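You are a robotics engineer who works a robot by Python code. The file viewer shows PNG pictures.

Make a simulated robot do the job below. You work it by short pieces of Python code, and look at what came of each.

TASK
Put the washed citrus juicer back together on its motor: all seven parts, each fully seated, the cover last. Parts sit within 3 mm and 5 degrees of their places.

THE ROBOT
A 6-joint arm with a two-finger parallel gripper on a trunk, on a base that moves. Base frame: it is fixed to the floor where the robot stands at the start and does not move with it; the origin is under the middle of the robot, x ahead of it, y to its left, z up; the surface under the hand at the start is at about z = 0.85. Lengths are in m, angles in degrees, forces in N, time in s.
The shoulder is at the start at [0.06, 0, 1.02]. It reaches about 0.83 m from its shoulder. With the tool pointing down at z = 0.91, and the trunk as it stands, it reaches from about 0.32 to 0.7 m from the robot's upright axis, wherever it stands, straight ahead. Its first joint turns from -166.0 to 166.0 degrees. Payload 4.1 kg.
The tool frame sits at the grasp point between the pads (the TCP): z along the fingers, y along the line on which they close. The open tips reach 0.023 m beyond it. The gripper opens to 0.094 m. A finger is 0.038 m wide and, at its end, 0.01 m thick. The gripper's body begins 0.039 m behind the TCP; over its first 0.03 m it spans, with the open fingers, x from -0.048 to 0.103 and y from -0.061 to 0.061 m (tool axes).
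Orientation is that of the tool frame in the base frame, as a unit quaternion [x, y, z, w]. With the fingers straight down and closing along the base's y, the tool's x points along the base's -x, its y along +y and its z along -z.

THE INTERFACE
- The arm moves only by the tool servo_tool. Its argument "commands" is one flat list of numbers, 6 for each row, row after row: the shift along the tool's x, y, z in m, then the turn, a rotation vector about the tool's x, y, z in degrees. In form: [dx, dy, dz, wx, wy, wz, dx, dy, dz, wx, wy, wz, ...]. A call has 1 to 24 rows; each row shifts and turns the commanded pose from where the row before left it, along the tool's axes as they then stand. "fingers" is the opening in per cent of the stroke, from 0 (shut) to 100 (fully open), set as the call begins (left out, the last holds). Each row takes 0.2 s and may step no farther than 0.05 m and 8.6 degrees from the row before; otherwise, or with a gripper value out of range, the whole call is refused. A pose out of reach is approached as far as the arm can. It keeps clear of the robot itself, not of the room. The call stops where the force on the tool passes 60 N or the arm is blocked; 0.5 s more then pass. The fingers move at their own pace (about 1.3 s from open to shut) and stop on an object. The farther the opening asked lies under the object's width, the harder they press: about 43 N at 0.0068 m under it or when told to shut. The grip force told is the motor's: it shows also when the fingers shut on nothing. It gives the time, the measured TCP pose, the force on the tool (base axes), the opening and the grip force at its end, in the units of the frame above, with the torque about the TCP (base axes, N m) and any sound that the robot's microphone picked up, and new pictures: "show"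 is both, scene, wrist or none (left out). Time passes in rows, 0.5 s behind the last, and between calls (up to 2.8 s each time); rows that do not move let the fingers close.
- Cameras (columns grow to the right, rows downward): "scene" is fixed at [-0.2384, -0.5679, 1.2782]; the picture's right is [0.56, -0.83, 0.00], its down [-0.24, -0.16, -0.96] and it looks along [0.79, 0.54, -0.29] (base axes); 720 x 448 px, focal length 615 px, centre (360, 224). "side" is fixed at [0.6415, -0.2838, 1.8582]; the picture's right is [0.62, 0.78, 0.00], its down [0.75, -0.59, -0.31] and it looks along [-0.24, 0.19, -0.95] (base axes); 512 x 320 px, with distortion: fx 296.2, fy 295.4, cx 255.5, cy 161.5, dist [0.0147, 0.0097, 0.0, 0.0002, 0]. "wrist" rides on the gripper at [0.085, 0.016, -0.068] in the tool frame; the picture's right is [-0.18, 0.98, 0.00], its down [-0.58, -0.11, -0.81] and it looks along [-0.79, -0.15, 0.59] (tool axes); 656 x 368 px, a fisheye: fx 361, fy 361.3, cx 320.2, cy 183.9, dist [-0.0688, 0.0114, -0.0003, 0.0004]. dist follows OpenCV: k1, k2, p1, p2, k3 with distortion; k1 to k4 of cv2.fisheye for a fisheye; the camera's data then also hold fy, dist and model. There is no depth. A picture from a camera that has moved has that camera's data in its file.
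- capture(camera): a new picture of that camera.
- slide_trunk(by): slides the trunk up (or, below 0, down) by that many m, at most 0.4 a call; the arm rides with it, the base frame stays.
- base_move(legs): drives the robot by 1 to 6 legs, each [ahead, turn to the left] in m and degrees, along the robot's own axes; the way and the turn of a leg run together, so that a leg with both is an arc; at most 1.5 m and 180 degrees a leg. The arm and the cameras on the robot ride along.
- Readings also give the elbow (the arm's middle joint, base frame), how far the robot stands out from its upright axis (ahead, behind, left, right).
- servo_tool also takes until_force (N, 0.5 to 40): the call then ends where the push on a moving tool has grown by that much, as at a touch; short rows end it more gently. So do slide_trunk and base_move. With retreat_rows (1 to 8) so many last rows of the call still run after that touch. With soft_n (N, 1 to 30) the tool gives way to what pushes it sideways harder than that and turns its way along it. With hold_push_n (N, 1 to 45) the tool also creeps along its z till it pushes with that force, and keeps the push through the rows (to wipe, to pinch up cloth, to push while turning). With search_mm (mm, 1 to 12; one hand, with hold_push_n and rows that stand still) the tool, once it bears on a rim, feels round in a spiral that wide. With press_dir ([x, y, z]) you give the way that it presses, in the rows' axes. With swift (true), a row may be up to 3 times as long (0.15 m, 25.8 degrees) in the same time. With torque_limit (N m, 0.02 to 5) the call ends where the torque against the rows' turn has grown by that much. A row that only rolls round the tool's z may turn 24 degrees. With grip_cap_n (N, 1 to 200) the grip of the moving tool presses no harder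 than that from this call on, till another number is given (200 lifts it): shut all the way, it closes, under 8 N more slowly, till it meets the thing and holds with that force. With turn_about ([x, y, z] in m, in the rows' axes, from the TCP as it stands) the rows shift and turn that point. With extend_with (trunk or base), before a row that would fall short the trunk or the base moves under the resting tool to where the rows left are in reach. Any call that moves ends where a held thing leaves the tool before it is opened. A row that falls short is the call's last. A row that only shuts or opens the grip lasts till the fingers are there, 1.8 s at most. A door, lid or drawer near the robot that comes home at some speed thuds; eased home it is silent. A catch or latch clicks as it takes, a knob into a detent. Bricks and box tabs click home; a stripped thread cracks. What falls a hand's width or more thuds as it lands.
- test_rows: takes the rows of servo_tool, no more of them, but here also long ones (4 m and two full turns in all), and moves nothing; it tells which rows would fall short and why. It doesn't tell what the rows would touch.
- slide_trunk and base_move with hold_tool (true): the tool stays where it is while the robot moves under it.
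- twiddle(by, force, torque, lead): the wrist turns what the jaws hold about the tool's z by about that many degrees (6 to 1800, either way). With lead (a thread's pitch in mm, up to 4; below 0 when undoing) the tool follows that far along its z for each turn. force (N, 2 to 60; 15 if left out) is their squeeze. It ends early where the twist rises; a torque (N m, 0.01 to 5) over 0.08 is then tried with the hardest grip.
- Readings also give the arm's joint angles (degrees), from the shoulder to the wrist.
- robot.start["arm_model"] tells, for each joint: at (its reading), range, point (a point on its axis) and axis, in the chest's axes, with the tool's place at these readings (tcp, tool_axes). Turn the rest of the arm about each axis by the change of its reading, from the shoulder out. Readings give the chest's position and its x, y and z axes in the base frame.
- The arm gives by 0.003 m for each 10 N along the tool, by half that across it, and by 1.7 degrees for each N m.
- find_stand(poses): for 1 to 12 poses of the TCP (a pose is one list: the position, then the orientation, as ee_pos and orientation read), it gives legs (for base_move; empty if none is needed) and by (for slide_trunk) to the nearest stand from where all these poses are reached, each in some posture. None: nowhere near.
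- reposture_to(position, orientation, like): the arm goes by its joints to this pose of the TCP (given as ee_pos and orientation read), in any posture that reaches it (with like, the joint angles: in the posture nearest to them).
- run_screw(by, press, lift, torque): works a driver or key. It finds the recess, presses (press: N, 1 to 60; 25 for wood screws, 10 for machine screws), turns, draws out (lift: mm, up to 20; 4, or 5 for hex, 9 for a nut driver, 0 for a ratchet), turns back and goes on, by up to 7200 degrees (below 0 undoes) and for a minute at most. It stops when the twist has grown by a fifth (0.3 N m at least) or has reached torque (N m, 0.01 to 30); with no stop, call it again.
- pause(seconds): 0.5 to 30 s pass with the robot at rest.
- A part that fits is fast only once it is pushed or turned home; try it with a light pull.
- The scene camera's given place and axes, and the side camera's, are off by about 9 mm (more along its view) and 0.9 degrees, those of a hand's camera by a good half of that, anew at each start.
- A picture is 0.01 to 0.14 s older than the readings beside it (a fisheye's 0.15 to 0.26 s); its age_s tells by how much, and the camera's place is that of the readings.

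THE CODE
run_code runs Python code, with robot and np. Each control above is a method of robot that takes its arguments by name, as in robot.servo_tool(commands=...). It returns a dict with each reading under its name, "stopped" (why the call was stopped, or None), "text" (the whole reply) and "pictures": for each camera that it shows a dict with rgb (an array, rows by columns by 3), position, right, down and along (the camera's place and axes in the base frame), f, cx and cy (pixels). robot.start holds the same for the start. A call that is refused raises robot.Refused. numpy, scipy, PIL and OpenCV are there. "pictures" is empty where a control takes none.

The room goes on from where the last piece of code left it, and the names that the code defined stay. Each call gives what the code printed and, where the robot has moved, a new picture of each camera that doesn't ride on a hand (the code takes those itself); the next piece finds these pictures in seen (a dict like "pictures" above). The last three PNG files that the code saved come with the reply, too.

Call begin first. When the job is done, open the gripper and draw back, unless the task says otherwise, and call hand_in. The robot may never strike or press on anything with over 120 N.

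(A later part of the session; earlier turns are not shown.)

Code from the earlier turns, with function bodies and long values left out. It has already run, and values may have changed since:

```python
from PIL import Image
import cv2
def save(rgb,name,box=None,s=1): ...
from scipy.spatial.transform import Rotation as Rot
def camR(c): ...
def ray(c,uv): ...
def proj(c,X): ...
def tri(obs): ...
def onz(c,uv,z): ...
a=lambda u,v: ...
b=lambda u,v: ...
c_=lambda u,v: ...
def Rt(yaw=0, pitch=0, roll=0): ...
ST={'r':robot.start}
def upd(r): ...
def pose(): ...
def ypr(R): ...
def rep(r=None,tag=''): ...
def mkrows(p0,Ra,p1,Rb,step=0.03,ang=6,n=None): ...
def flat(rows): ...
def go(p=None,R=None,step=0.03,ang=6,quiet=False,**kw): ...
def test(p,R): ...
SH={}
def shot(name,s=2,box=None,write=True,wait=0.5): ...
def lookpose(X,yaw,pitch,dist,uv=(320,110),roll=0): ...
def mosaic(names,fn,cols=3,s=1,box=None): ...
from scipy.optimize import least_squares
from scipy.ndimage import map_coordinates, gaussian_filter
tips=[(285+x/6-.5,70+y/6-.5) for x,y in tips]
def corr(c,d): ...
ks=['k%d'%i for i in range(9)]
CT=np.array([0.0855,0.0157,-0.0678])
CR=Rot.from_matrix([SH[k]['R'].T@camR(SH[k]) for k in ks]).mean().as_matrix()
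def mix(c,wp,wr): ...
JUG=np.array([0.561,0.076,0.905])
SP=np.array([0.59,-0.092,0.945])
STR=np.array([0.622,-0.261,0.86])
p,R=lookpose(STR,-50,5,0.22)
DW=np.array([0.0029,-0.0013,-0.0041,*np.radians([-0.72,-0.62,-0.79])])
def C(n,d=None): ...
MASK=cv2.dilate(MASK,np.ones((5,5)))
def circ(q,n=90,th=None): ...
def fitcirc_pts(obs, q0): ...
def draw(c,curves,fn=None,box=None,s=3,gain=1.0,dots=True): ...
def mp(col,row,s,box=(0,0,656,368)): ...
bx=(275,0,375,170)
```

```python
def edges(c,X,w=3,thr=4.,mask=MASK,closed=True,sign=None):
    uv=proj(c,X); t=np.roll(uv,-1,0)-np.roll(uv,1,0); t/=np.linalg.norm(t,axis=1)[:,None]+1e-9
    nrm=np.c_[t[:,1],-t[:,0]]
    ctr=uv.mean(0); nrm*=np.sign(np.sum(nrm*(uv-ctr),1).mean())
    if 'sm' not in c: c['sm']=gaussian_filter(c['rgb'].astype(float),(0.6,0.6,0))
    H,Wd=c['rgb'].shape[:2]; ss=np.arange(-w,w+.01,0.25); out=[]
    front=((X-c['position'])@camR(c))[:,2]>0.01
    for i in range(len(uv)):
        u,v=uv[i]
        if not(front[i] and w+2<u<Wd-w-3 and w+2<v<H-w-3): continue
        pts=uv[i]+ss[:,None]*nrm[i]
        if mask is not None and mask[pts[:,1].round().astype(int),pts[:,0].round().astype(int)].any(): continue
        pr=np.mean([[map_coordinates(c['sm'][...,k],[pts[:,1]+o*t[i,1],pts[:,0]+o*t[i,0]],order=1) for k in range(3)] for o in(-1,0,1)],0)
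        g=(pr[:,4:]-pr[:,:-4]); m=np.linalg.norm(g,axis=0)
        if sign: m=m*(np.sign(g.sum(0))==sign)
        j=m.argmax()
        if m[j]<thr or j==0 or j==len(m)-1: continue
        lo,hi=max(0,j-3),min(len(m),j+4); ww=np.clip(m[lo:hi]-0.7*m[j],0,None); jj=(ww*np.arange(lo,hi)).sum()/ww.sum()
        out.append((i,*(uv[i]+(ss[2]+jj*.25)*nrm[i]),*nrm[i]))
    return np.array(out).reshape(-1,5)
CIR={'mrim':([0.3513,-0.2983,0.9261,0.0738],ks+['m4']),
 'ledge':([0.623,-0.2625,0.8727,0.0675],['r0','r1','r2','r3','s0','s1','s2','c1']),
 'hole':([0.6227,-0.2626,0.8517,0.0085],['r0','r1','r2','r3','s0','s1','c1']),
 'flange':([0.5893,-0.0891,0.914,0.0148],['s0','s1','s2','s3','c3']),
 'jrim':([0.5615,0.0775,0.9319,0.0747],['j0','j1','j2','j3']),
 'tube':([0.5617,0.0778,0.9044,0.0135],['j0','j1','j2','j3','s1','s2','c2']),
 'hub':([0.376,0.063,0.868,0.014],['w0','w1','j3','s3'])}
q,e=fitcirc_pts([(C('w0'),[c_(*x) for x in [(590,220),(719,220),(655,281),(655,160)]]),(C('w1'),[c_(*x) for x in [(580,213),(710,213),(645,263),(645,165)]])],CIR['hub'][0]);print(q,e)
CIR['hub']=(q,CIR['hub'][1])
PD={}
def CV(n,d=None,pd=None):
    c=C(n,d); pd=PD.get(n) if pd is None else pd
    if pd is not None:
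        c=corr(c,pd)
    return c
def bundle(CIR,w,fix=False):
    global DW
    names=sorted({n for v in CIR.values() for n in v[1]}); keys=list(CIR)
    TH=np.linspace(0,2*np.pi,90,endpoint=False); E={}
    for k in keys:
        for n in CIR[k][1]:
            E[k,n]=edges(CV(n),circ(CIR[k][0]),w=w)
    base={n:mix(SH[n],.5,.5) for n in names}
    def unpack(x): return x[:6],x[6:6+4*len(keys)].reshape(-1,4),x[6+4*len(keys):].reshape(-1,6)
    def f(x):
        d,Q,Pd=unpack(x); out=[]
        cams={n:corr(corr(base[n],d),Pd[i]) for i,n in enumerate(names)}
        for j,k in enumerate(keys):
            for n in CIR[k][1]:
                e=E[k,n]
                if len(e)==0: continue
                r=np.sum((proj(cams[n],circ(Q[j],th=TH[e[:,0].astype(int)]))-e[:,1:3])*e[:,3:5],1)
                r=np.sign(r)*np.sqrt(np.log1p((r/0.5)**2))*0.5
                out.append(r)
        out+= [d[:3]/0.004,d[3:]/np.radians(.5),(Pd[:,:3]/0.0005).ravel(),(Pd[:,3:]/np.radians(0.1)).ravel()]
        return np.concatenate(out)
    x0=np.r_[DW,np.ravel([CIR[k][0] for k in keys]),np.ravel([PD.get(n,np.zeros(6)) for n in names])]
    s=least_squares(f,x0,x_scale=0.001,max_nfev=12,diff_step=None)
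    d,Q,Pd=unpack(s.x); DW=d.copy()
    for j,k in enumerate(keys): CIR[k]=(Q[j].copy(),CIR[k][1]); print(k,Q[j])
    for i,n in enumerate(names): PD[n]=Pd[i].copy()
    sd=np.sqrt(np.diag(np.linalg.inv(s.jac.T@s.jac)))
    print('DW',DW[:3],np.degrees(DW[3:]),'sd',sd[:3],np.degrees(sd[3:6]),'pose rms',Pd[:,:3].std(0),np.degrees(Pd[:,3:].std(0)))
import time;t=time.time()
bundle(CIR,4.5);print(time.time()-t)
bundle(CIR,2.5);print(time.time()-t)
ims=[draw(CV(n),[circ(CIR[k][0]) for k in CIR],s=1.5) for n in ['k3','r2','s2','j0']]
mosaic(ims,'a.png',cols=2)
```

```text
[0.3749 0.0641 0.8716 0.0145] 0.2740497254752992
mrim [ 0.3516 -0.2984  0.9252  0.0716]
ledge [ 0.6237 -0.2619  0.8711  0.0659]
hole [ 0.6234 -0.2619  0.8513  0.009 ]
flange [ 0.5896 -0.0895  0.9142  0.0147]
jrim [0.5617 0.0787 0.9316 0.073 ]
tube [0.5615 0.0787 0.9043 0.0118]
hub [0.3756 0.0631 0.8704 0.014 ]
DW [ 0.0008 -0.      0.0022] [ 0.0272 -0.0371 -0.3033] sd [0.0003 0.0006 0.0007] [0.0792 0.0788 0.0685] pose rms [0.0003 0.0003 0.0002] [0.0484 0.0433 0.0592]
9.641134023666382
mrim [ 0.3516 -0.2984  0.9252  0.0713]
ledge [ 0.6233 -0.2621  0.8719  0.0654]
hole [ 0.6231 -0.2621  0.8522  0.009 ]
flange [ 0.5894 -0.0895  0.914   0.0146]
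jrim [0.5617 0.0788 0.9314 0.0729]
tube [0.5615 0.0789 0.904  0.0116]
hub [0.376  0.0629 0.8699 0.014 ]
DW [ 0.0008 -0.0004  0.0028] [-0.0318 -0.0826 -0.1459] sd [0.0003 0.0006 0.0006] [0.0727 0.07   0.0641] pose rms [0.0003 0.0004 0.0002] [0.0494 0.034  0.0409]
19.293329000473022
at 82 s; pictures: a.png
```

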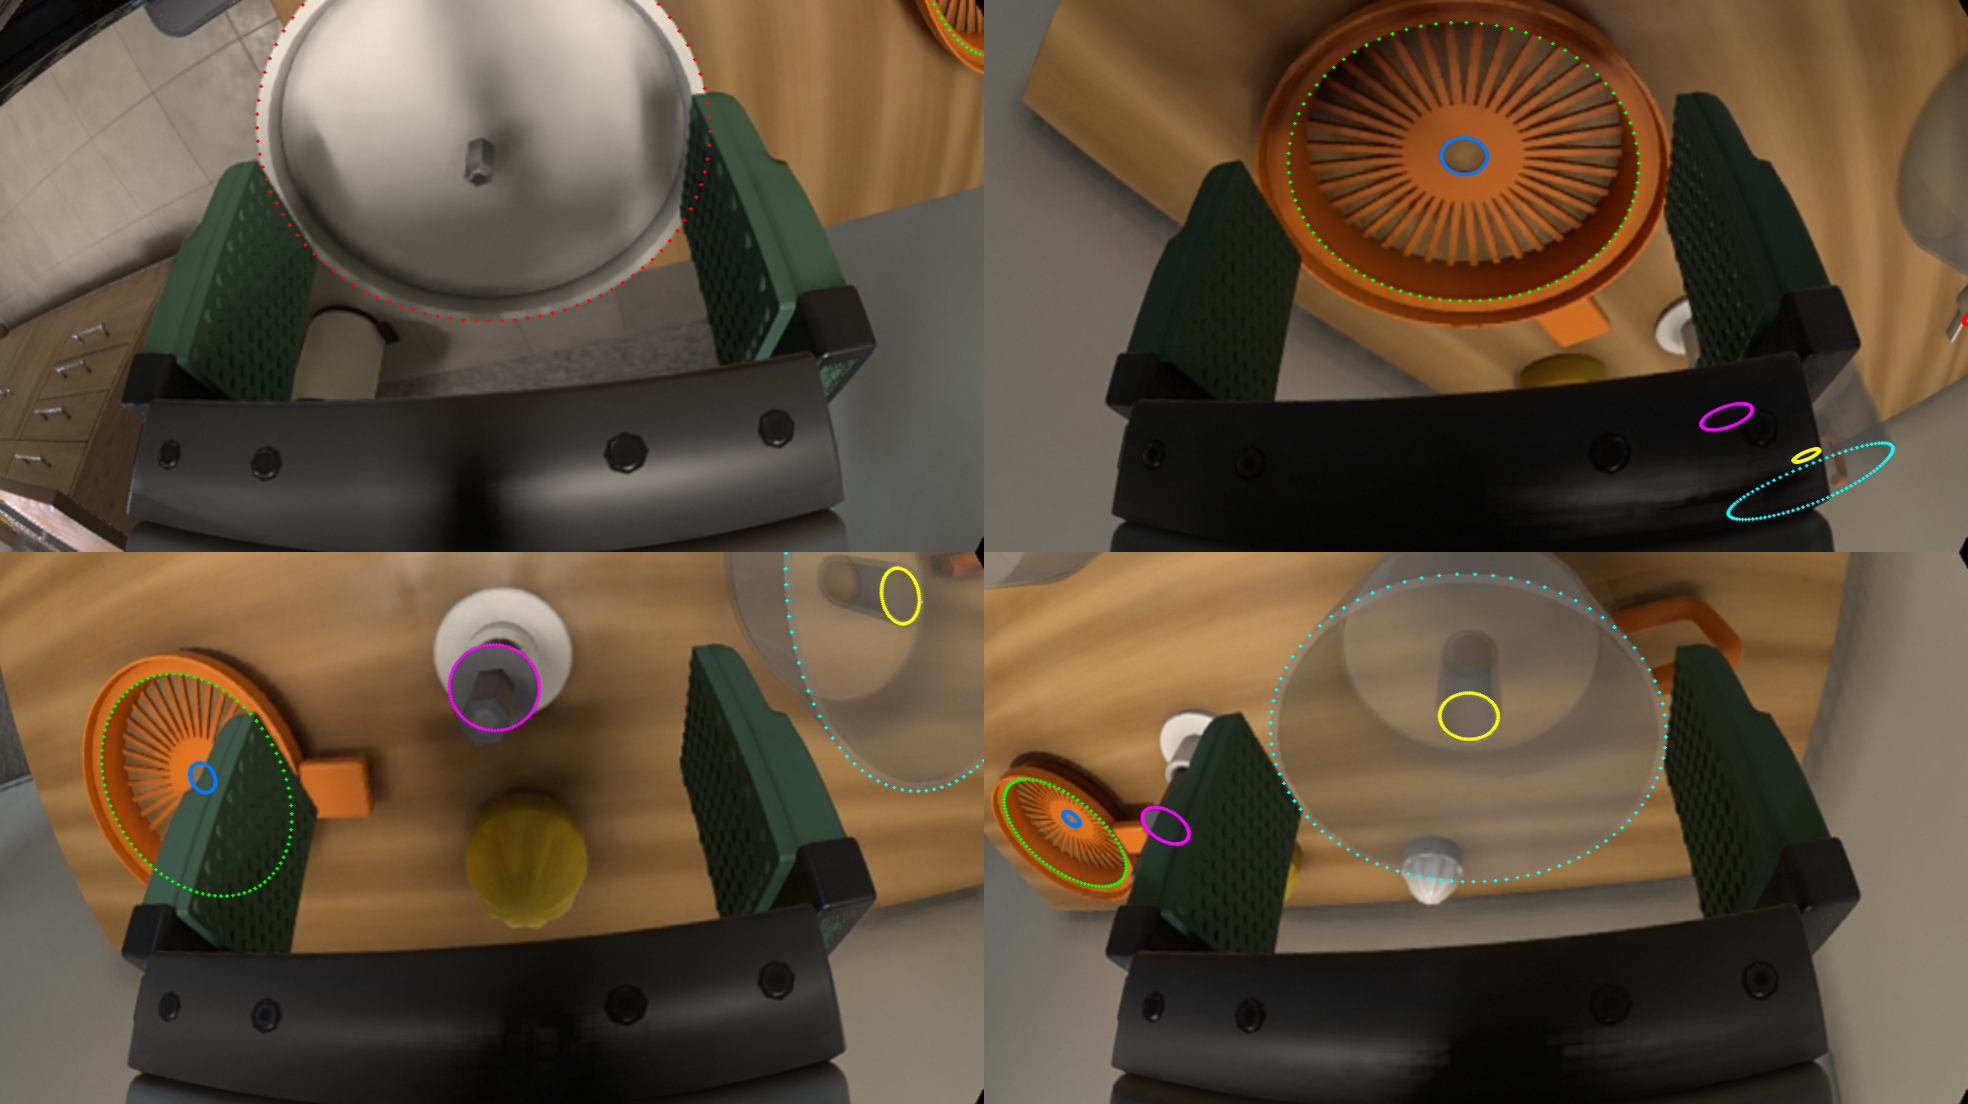

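```python
bundle(CIR,2)
c=CV('c2',pd=np.zeros(6))
def toolcam(c0=None):
    cc=dict(c0 or SH['m4']); cc.pop('sm',None); cc.update(position=CT,right=CR[:,0],down=CR[:,1],along=CR[:,2])
    return corr(cc,DW)
def line(a,b,n=15): return np.linspace(np.array(a,float),np.array(b,float),n)
def poly(P,n=10): return np.vstack([line(P[i],P[(i+1)%len(P)],n) for i in range(len(P))])
g=0.0943/2
tc=toolcam(SH['k5'])
draw(tc,[poly([(0.019,s*g,0.023),(-0.019,s*g,0.023),(-0.019,s*g,-0.025),(0.019,s*g,-0.025)],20) for s in(1,-1)],'a.png',box=(60,30,620,300),s=3,gain=1.5)
def hexv(q,ang): # q=(x,y,z,circumradius), ang of a vertex in degrees
    return circ(q,th=np.radians(ang+60*np.arange(6)))
def fithex(obs,q0,fixz=False):
    def f(x):
        out=[]
        for c,uvs in obs:
            P=proj(c,hexv(x[:4],np.degrees(x[4])))
            for uv in uvs: out+=list(P[np.linalg.norm(P-uv,axis=1).argmin()]-uv)
        if fixz: out.append((x[2]-q0[2])*1e4)
        return np.array(out)
    best=min((least_squares(f,np.r_[q0,np.radians(a0)],x_scale=[.001]*4+[.1]) for a0 in(0,20,40)),key=lambda s:s.cost)
    return best.x[:4],np.degrees(best.x[4])%60,np.sqrt(np.mean(best.fun**2))
bx=(275,0,375,170)
print('spindle hex',fithex([(CV('s0'),mp(0,0,5,bx)([(114,598),(150,537),(237,533),(277,588)])),(CV('s1'),mp(1,0,5,bx)([(670,658),(708,602),(793,598),(837,648)])),(CV('s2'),mp(2,0,5,bx)([(1157,570),(1195,492),(1283,486),(1328,558),(1290,635),(1203,642)])),(CV('s3'),mp(3,0,5,bx)([(1644,610),(1690,550),(1777,552),(1819,615),(1772,677),(1685,675)]))],[0.5896,-0.089,0.949,0.006]))
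print('wiper hex',fithex([(CV('w0'),[c_(*x) for x in [(657,189),(683,207),(680,242),(651,253),(622,233),(626,201)]]),(CV('w1'),[c_(*x) for x in [(650,189),(677,205),(672,231),(640,241),(612,223),(619,198)]])],[0.376,0.063,0.87,0.007]))
bx=(285,70,355,140)
print('pin base hex',fithex([(CV('k0'),mp(0,0,6,bx)([(166,190),(203,167),(257,178)])),(CV('k3'),mp(0,1,6,bx)([(165,572),(220,553),(266,582)])),(CV('k2'),mp(2,0,6,bx)([(1078,135),(1123,153)])),(CV('k6'),mp(0,2,6,bx)([(108,1025),(146,1000),(198,1012)])),(CV('k7'),mp(1,2,6,bx)([(558,1028),(608,1030)])),(CV('k4'),mp(1,1,6,bx)([(583,520),(638,520)]))],[0.3516,-0.2984,0.917,0.0045]))
print('pin top',tri([(CV('k%d'%i),tips[i]) for i in range(9)]))
```

```text
mrim [ 0.3517 -0.2984  0.9252  0.0712]
ledge [ 0.6232 -0.2621  0.8722  0.0652]
hole [ 0.623  -0.2621  0.8525  0.009 ]
flange [ 0.5893 -0.0895  0.9142  0.0146]
jrim [0.5617 0.0787 0.9312 0.0729]
tube [0.5614 0.0789 0.9038 0.0116]
hub [0.3762 0.0629 0.8697 0.014 ]
DW [ 0.0009 -0.0005  0.0031] [-0.0385 -0.108  -0.1271] sd [0.0002 0.0006 0.0006] [0.068  0.0673 0.0627] pose rms [0.0003 0.0004 0.0002] [0.05   0.034  0.0352]
spindle hex (array([ 0.5895, -0.0894,  0.95  ,  0.0069]), np.float64(25.35046661415289), np.float64(0.6082693126462727))
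wiper hex (array([0.3761, 0.0629, 0.8694, 0.0074]), np.float64(42.52708320470126), np.float64(0.6643826172177452))
pin base hex (array([ 0.3517, -0.2985,  0.9177,  0.0043]), np.float64(0.302431044466392), np.float64(0.5350438196736234))
pin top (array([ 0.3516, -0.2985,  0.9333]), array([0.0007, 0.0002, 0.0006, 0.0007, 0.0006, 0.0008, 0.0008, 0.0006,
       0.0004]))
at 82 s; pictures: a.png
```

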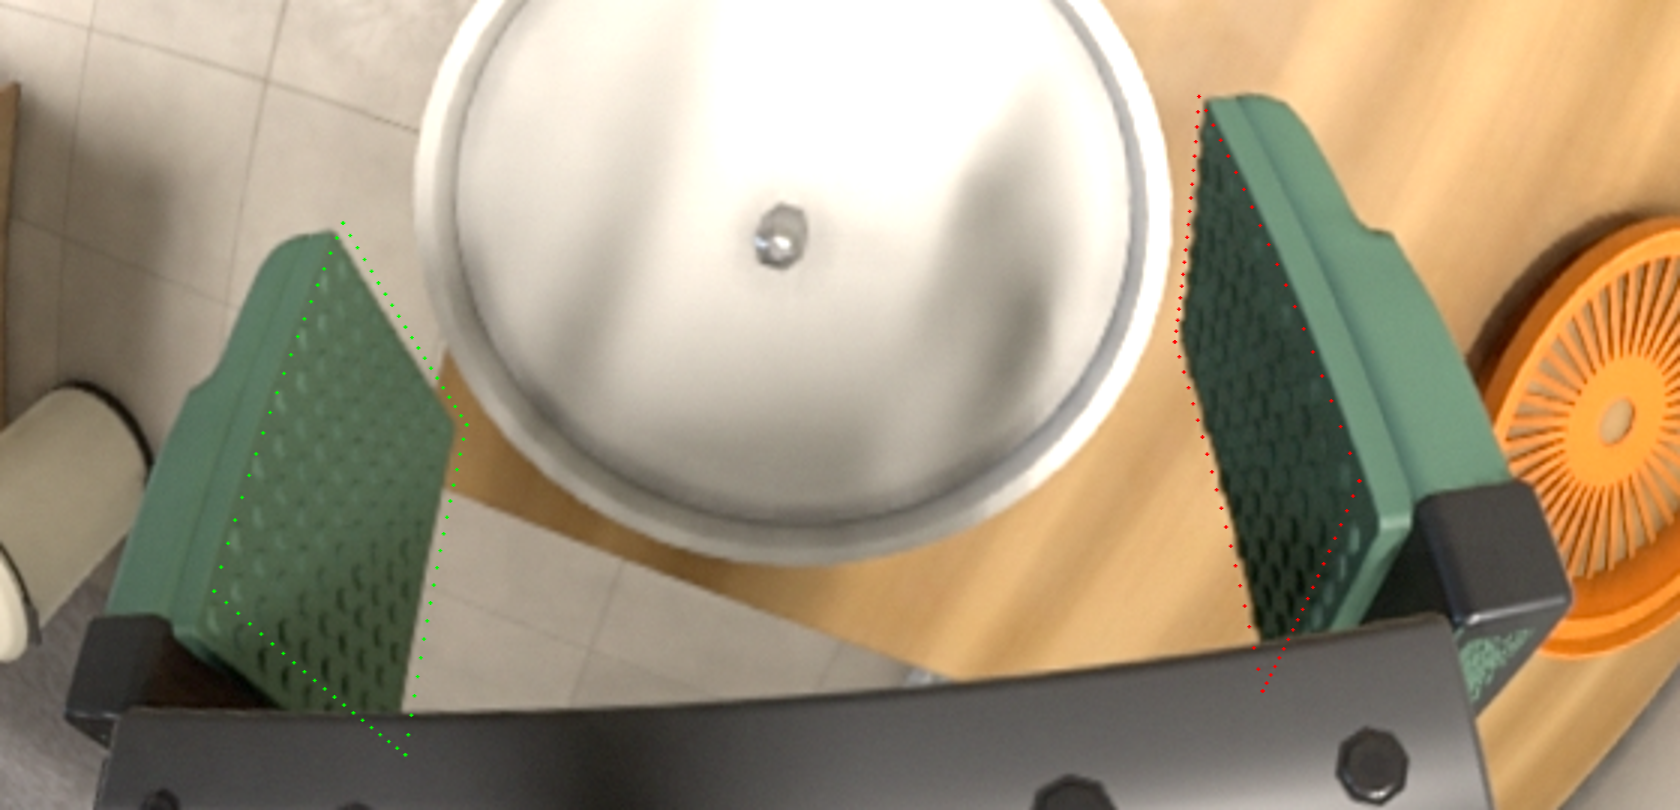

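```python
AM=robot.start['arm_model']
def fk(r):
    q=np.array(r['joint angles'])-np.array(AM['at']); R=np.eye(3); t=np.zeros(3)
    for i in range(7):
        ax=np.array(AM['axis'][i])
        if not ax.any(): continue
        Ri=Rot.from_rotvec(ax/np.linalg.norm(ax)*np.radians(q[i])).as_matrix(); pt=np.array(AM['point'][i])
        t=t+R@(pt-Ri@pt); R=R@Ri
    p=R@np.array(AM['tcp'])+t; Rr=R@np.array(AM['tool_axes']).T
    A=np.array(r['chest axes']).T
    return np.array(r['chest position'])+A@p, A@Rr
LOG=[]
def upd(r):
    ST['r']=r; LOG.append({k:v for k,v in r.items() if k!='pictures'}); return r
r=go([0.55,-0.15,1.05],Rt(0,0),ang=8)
r=go([0.52,0.08,1.03],Rt(0,0))
def rows(rs,**kw):
    return upd(robot.servo_tool(commands=flat(rs),**kw))
for d in [(0,0,0),(0.005,0,0),(-0.005,0,0),(0,0.005,0),(0,-0.005,0),(0,0,0.005),(0,0,-0.005),(0.001,0,0),(0.001,0,0),(-0.001,0,0),(-0.001,0,0)]:
    r=rows([list(d)+[0,0,0]]); c=shot('t',write=False); r=ST['r']
    pc=c['position']-c['R']@CT
    print(d,'ee',np.array(r['ee_pos']),'cam',pc,'fk',fk(r)[0],ypr(fk(r)[1]).round(2),r['chest position'])
q,e=fitcirc_pts([(CV('k3'),mp(0,0,5,(150,0,500,240))([(188,400),(350,15),(900,995),(1532,450),(1340,5),(500,885),(1300,870)])),(CV('k5'),mp(0,0,3,(60,30,620,300))([(455,190),(790,523),(1132,230),(525,5),(1052,5)]))],[0.3516,-0.2984,0.917,0.065]);print('motor floor',q,e)
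q,e=fitcirc_pts([(CV('j0'),[c_(*x) for x in [(479,120),(820,120),(650,263)]]),(CV('j1'),mp(1,0,1.5)([(1357,130),(1608,130),(1483,252),(1480,12)])),(CV('j2'),mp(0,1,1.5)([(364,655),(612,655),(490,762)]))],[0.5616,0.0788,0.853,0.062]);print('jug floor',q,e)
print('handle',tri([(CV('j0'),c_(1000,135)),(CV('j2'),mp(0,1,1.5)([(632,868)])[0]),(CV('c2'),mp(0,1,1.5)([(940,750)])[0])]))
```

```text
t 84.4 p [0.5488, -0.1491, 1.0483] ypr [0.  0.  0.1] F [-1.2, 0.5, -0.1] T [-0.01, 0.0, 0.01] gap 0.0943 g 0.0 stop None
 t 86.4 p [0.5211, 0.0782, 1.0296] ypr [-0.1  0.1 -0. ] F [0.4, -0.1, 1.3] T [0.02, -0.01, 0.04] gap 0.0943 g 0.0 stop None
(0, 0, 0) ee [0.521  0.0781 1.0296] cam [0.5208 0.078  1.0292] fk [0.52   0.0788 1.0281] [-0.06  0.13  0.16] [-0.0009, 0.0002, 1.0186]
(0.005, 0, 0) ee [0.5152 0.0781 1.0293] cam [0.515  0.077  1.0307] fk [0.5145 0.0784 1.0297] [0.07 0.01 0.08] [-0.0009, 0.0002, 1.0186]
(-0.005, 0, 0) ee [0.521  0.079  1.0296] cam [0.5194 0.0785 1.0305] fk [0.52   0.0793 1.0295] [-0.03  0.01  0.08] [-0.0009, 0.0002, 1.0186]
(0, 0.005, 0) ee [0.521  0.0837 1.0307] cam [0.5204 0.0841 1.0307] fk [0.5197 0.0842 1.0304] [-0.03  0.11  0.06] [-0.0009, 0.0002, 1.0186]
(0, -0.005, 0) ee [0.5202 0.08   1.0297] cam [0.5187 0.0797 1.0323] fk [0.5197 0.0801 1.0301] [0.07 0.11 0.06] [-0.0009, 0.0002, 1.0186]
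(0, 0, 0.005) ee [0.5214 0.0801 1.0251] cam [0.5195 0.0799 1.0247] fk [0.5199 0.0801 1.0248] [-0.03  0.11  0.06] [-0.0009, 0.0002, 1.0186]
(0, 0, -0.005) ee [0.5201 0.0798 1.0305] cam [0.5201 0.0793 1.0311] fk [0.52   0.0801 1.0301] [-0.03  0.01  0.08] [-0.0009, 0.0002, 1.0186]
(0.001, 0, 0) ee [0.5195 0.081  1.0302] cam [0.5181 0.0803 1.0301] fk [0.5188 0.0807 1.03  ] [0.07 0.01 0.08] [-0.0009, 0.0002, 1.0186]
(0.001, 0, 0) ee [0.5175 0.0791 1.0309] cam [0.5167 0.0794 1.0314] fk [0.517  0.0796 1.031 ] [0.07 0.01 0.08] [-0.0009, 0.0002, 1.0186]
(-0.001, 0, 0) ee [0.5191 0.0786 1.0312] cam [0.5193 0.0787 1.0312] fk [0.5183 0.079  1.0303] [-0.03  0.11  0.06] [-0.0009, 0.0002, 1.0186]
(-0.001, 0, 0) ee [0.5198 0.0797 1.0314] cam [0.5212 0.0792 1.0325] fk [0.5197 0.0801 1.0309] [-0.03  0.01  0.08] [-0.0009, 0.0002, 1.0186]
motor floor [ 0.3519 -0.2986  0.9186  0.0651] 0.6005740359265147
jug floor [0.562  0.0791 0.8523 0.0612] 0.3387175269279837
handle (array([0.536 , 0.1828, 0.9142]), array([0.0006, 0.0015, 0.0011]))
at 97 s; pictures: scene, side
```

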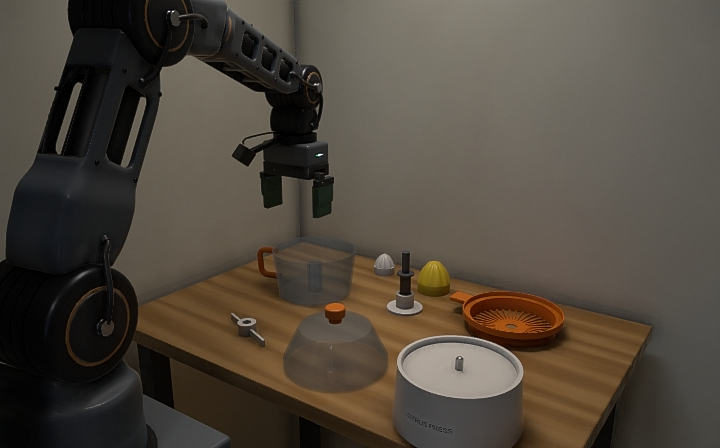

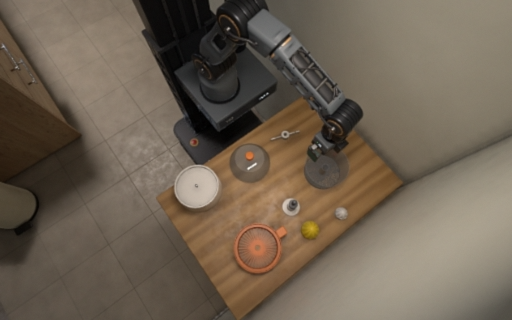

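```python
def best(r=None):
    r=r or ST['r']; pf,Rf=fk(r); R=Rot.from_quat(r['orientation']).as_matrix()
    return 0.6*np.array(r['ee_pos'])+0.4*pf, Rot.from_matrix([R,Rf]).mean().as_matrix()
def pose(): return best()
def fine(p,R,tol=0.0007,n=3,**kw):
    p=np.array(p,float)
    for i in range(n):
        p0,Ra=pose()
        if np.linalg.norm(p-p0)<tol and np.degrees(Rot.from_matrix(Ra.T@R).magnitude())<0.3: break
        r=rows(mkrows(p0,Ra,p,R,0.01,3)+[[0]*6],**kw)
        if r['stopped']: break
    p0,Ra=pose(); print('  fine err mm',((p0-p)*1000).round(1),'ypr',ypr(Ra).round(1))
def down(dz,step=0.004,f=4,**kw):
    p0,Ra=pose(); n=min(24,max(1,int(np.ceil(abs(dz)/step))))
    r=rows(mkrows(p0,Ra,p0+[0,0,-dz],Ra,n=n),until_force=f,**kw); rep(); return r
JC=np.array([0.5616,0.0788]); MC=np.array([0.3517,-0.2984])
R=Rt(20)
r=go([*JC,0.97],R,fingers=50); fine([*JC,0.97],R)
r=down(0.05)
fine([*JC,0.92],R,until_force=4)
c=shot('g0');
```

```text
t 98.9 p [0.5619, 0.0791, 0.9673] ypr [20.3 -0.1 -0.1] F [0.4, -0.1, -0.9] T [-0.01, -0.01, -0.01] gap 0.047 g 0.0 stop None
  fine err mm [-0.8  0.3  0.9] ypr [20.2  0.3  0.2]
 t 103.8 p [0.5608, 0.0781, 0.9217] ypr [20.   0.3  0.2] F [-0.4, 1.0, 0.2] T [-0.03, 0.01, -0.01] gap 0.047 g 0.1 stop None
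  fine err mm [-0.5  1.1  0.3] ypr [19.7 -0.2  0.3]
at 106 s; pictures: scene, side, g0.png
```

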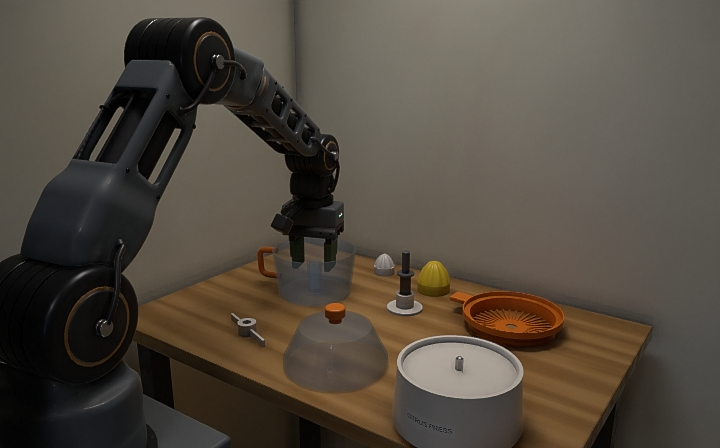

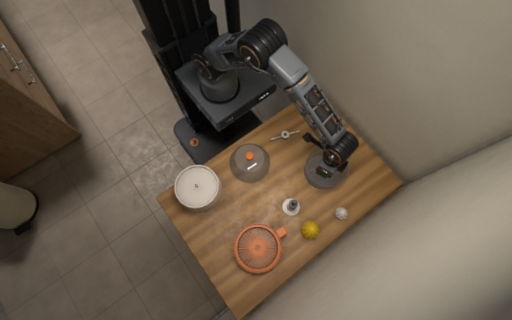

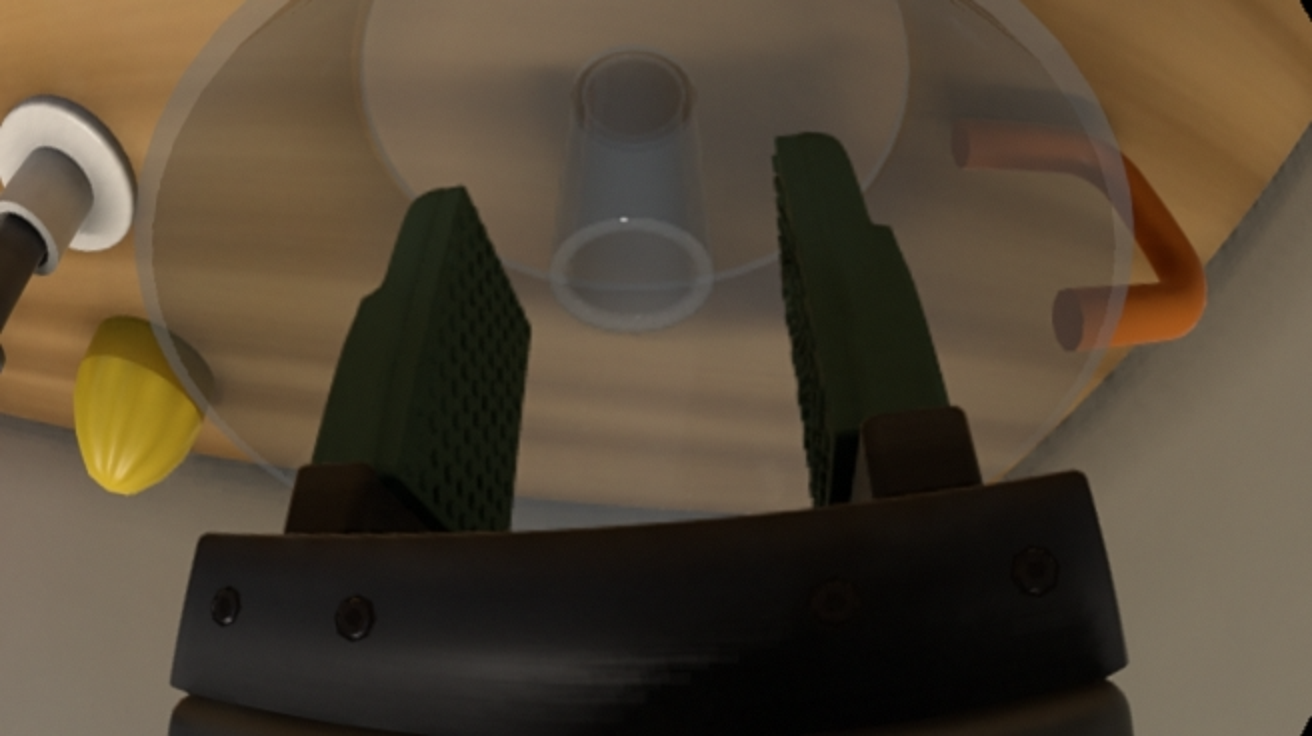

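```python
r=go([*JC,0.90],Rt(20),step=0.004,until_force=4)
r=rows([[0]*6],fingers=0,grip_cap_n=30); r=rows([[0]*6]*3); rep()
c=shot('g1')
pg,Rg=pose(); print(pg,ypr(Rg))
r=go(pg+[0,0,0.03],Rt(20),step=0.006)
r=upd(robot.pause(seconds=1)); rep()
c=shot('g2');
```

```text
t 108.0 p [0.5619, 0.0783, 0.8984] ypr [20.1  0.4  0.2] F [-0.1, -0.6, 0.4] T [-0.01, -0.01, -0.02] gap 0.047 g 0.1 stop None
 t 110.2 p [0.5622, 0.0789, 0.9] ypr [20.1  0.4  0.2] F [-0.1, 0.7, 1.3] T [-0.01, -0.06, 0.03] gap 0.0276 g 26.2 stop None
[0.5622 0.0789 0.8998] [20.1308  0.373   0.064 ]
 t 112.3 p [0.5607, 0.0787, 0.9296] ypr [20.3 -0.2  0.1] F [-0.7, -0.2, -1.5] T [-0.03, -0.03, -0.01] gap 0.0276 g 26.1 stop None
 t 113.3 p [0.5606, 0.0786, 0.9293] ypr [20.3 -0.1  0.1] F [0.2, -0.5, -0.5] T [-0.02, -0.01, -0.03] gap 0.0276 g 25.8 stop None
at 114 s; pictures: scene, side, g1.png, g2.png
```

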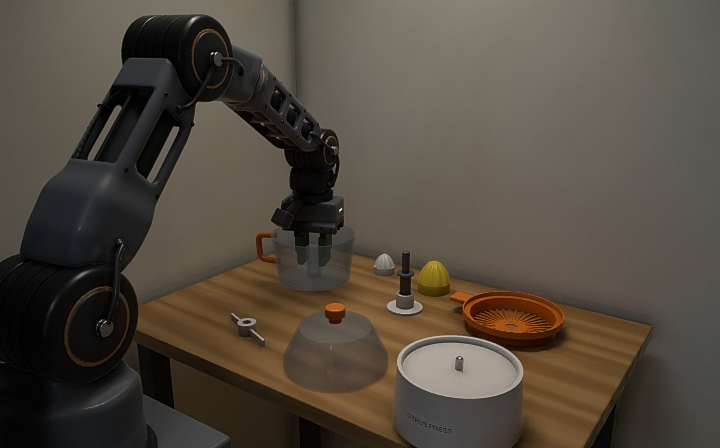

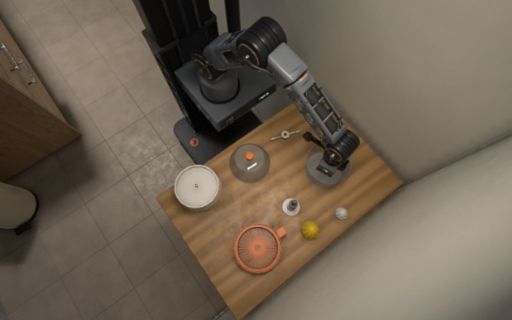

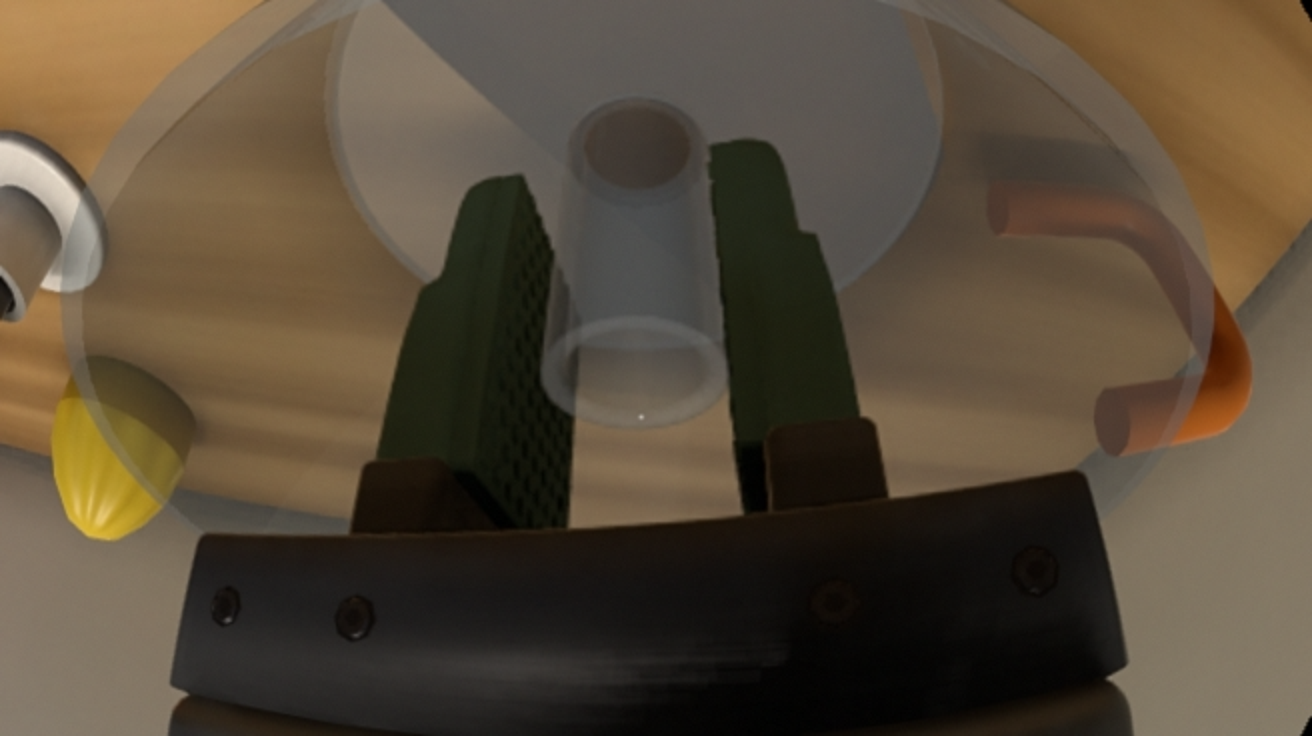

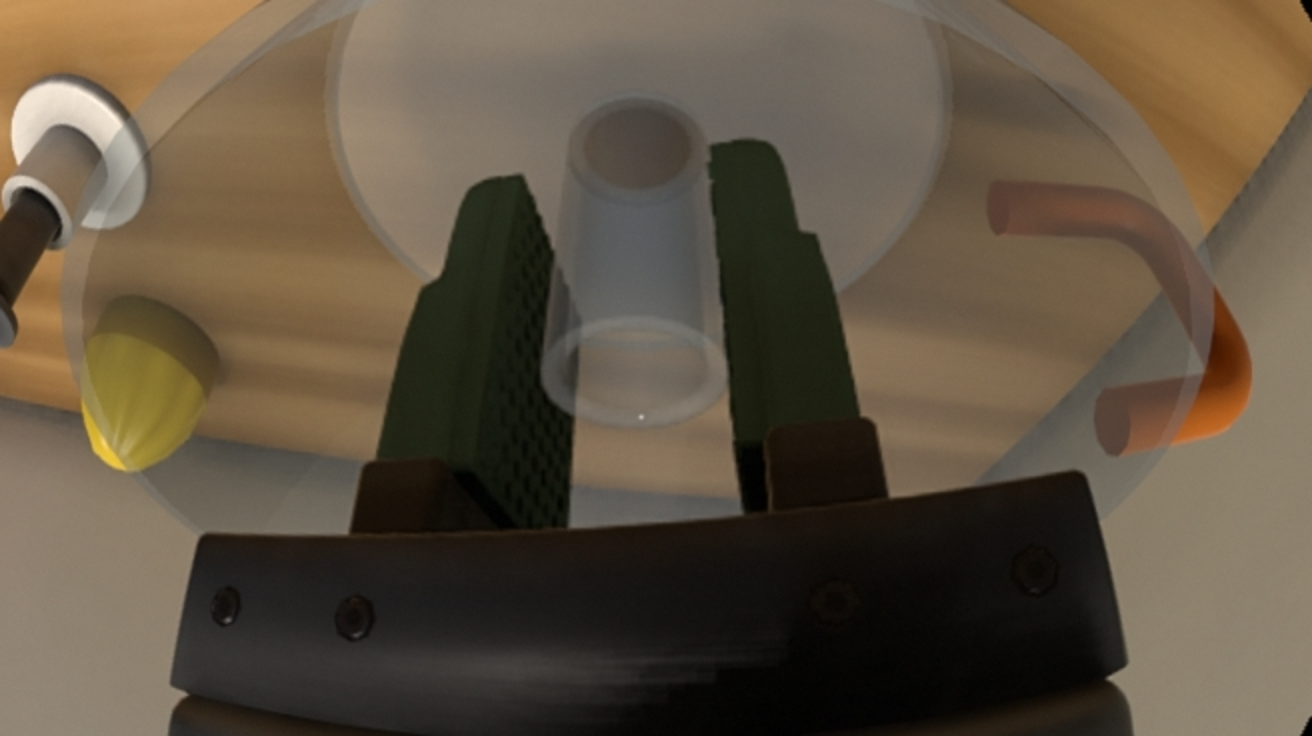

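```python
JO=Rg.T@(np.array([*JC,0.85])-pg); print('jug bottom in tool',JO)
r=go([*JC,1.06],Rt(20),step=0.02)
r=go([0.42,-0.2,1.06],Rt(-30),step=0.025)
r=go([*MC,1.04],Rt(-50),step=0.02)
R=Rt(-50)
pt=np.array([*MC,0.945])-R@JO
r=go(pt,R,step=0.01); fine(pt,R)
c=shot('g3',write=False); cc=CV('g3'); p,Rr=pose(); jb=p+Rr@JO
draw(cc,[circ([*MC,0.9252,0.0712]),circ([*MC,0.918,0.065]),circ([*jb,0.063]),[[*MC,0.9333]]],'a.png',s=2.5)
s=robot.capture(camera='scene')['pictures']['scene']; save(s['rgb'],'b.png',(360,220,580,448),4)
```

```text
jug bottom in tool [0.0003 0.     0.0498]
 t 115.6 p [0.5629, 0.082, 1.0637] ypr [19.8 -0.2 -0.2] F [-0.1, 0.7, -1.6] T [0.02, -0.01, -0.01] gap 0.0276 g 26.3 stop None
 t 118.6 p [0.4205, -0.203, 1.0562] ypr [-29.9   0.    0.1] F [0.1, 0.1, -1.5] T [-0.06, 0.0, 0.0] gap 0.0276 g 26.0 stop None
 t 120.2 p [0.3497, -0.2928, 1.0421] ypr [-50.   -0.2  -0.1] F [0.1, -0.2, -1.3] T [-0.05, 0.01, 0.03] gap 0.0276 g 25.6 stop None
 t 121.6 p [0.3545, -0.3027, 0.994] ypr [-49.9  -0.   -0.1] F [0.2, 0.1, -1.6] T [-0.02, -0.01, 0.01] gap 0.0276 g 25.9 stop None
  fine err mm [0.1 1.  0.6] ypr [-49.9  -0.2  -0.2]
at 124 s; pictures: scene, side, a.png, b.png
```

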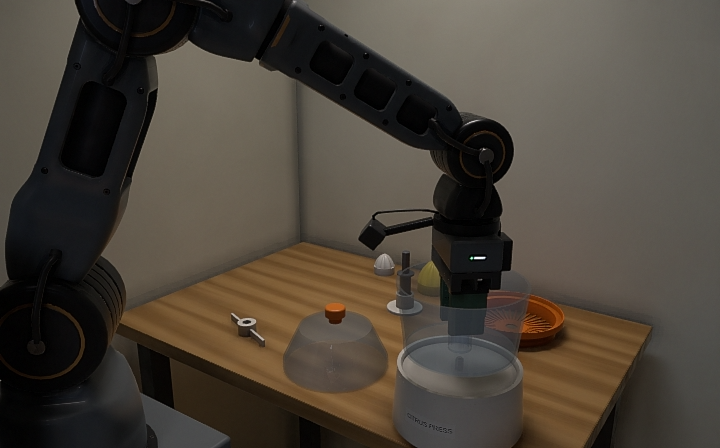

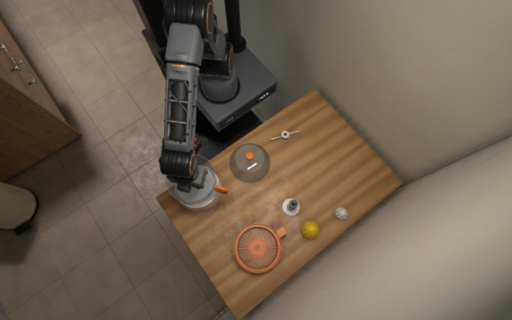

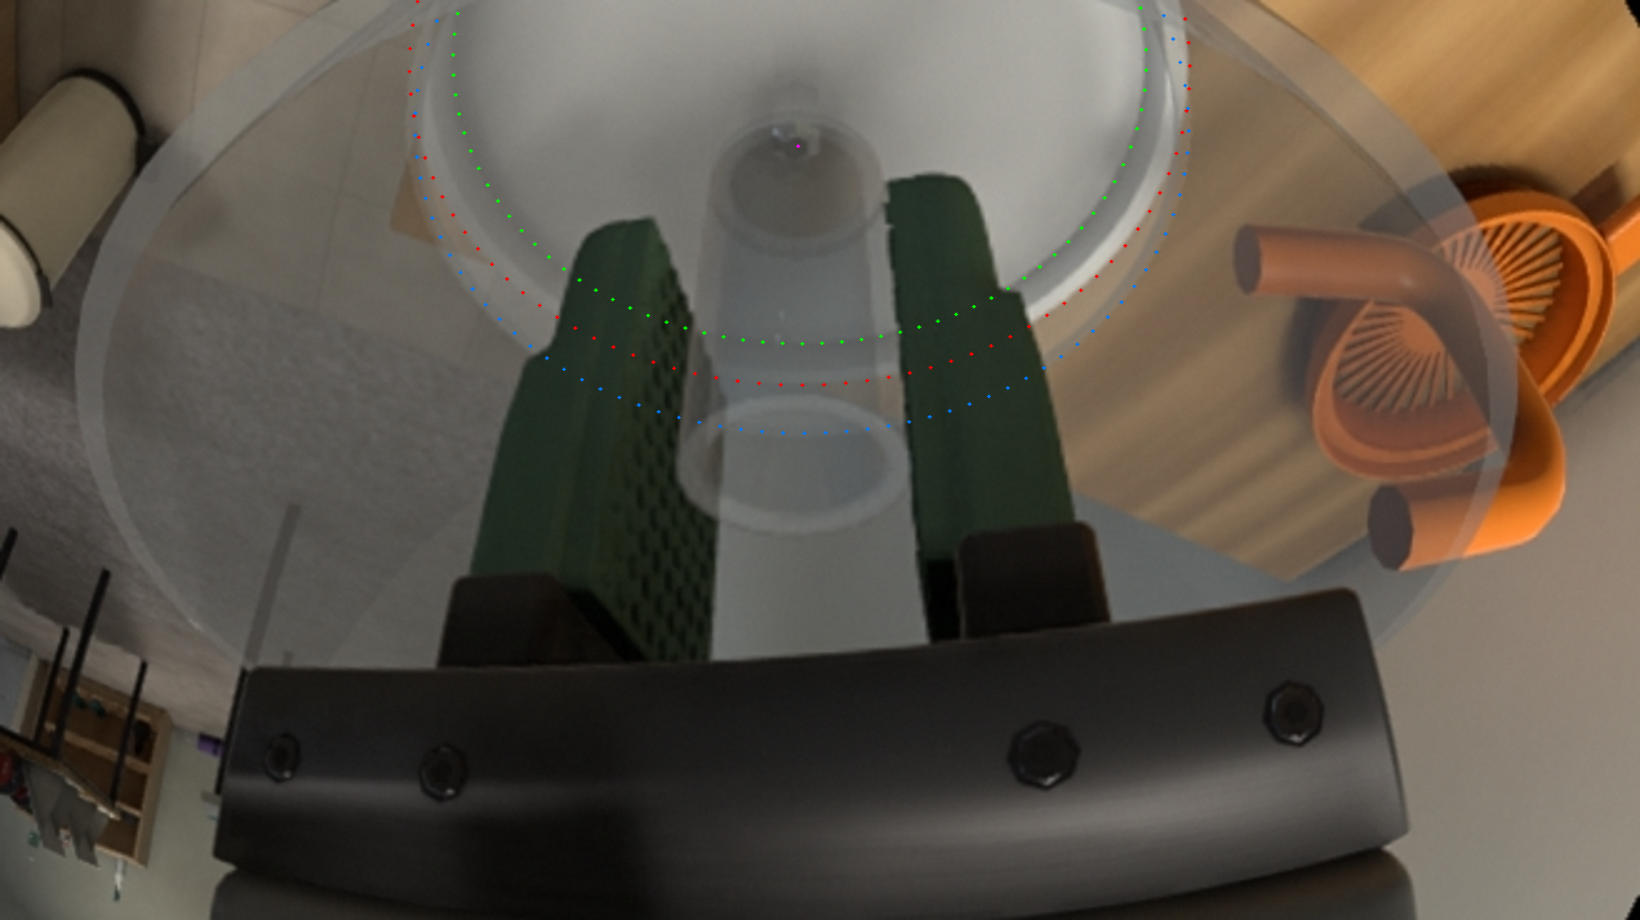

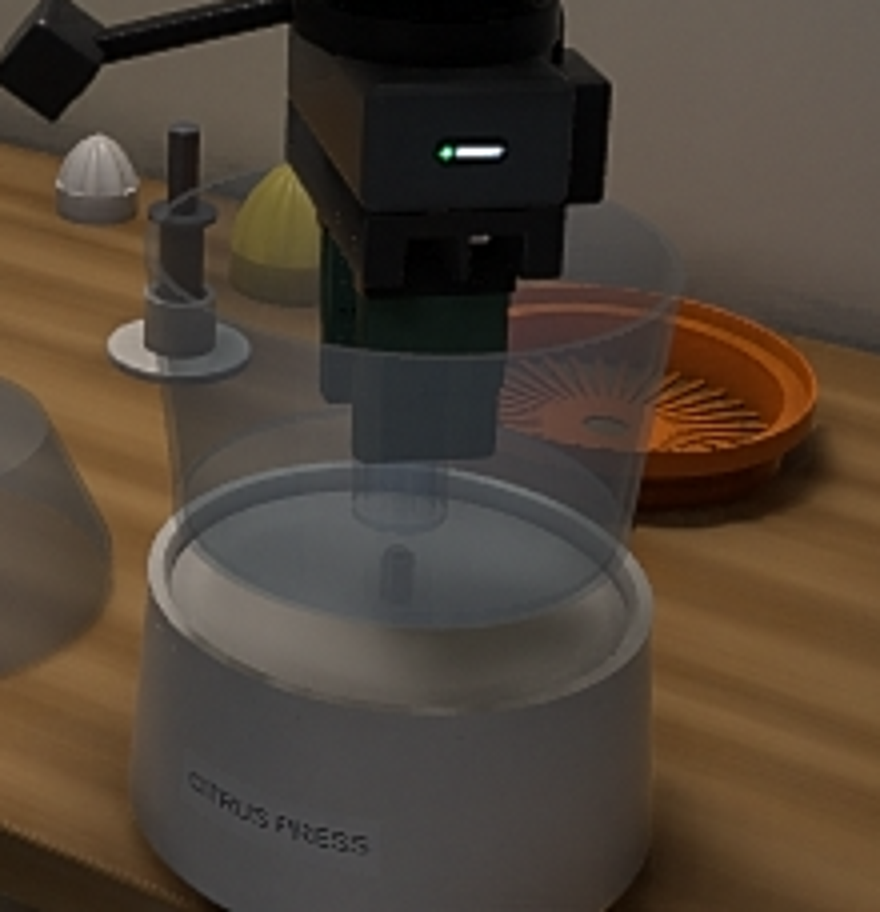

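```python
def go(p=None,R=None,step=0.03,ang=6,quiet=False,settle=2,**kw):
    p0,Ra=pose()
    p=p0 if p is None else np.array(p,float); R=Ra if R is None else R
    rs=mkrows(p0,Ra,p,R,step,ang)+[[0]*6]*settle
    for i in range(0,len(rs),24):
        r=upd(robot.servo_tool(commands=flat(rs[i:i+24]),**kw))
        if r['stopped']: break
    if not quiet or r['stopped']: rep(r)
    return r
pt=np.array([*MC,0.930])-R@JO
r=go(pt,R,step=0.004,until_force=4); print((pose()[0]-pt)*1000)
pt=np.array([*MC,0.914])-R@JO
r=go(pt,R,step=0.002,until_force=4)
r=upd(robot.pause(seconds=1)); rep(); p,Rr=pose(); print('jug bottom',p+Rr@JO)
c=shot('g4')
s=robot.capture(camera='scene')['pictures']['scene']; save(s['rgb'],'b.png',(360,220,580,448),4)
```

```text
t 125.3 p [0.3516, -0.2991, 0.979] ypr [-49.9   0.3   0.4] F [-0.1, 1.0, -0.9] T [-0.04, 0.03, -0.03] gap 0.0276 g 26.2 stop None
[-0.6285 -0.4246 -0.8943]
 t 127.3 p [0.3526, -0.2992, 0.9683] ypr [-49.9   0.2   0.1] F [0.9, -1.0, -0.9] T [0.0, 0.01, -0.02] gap 0.0276 g 25.8 stop stopped in row 7: the force on the tool changed by as much as was asked; the commanded pose now lies on the row's line, as far along as the tool got
 t 128.3 p [0.3526, -0.2993, 0.9683] ypr [-49.9   0.1   0.2] F [-0.6, 0.5, -0.2] T [0.03, 0.04, -0.01] gap 0.0276 g 25.4 stop None
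jug bottom [ 0.352  -0.2988  0.9183]
at 129 s; pictures: scene, side, g4.png, b.png
```

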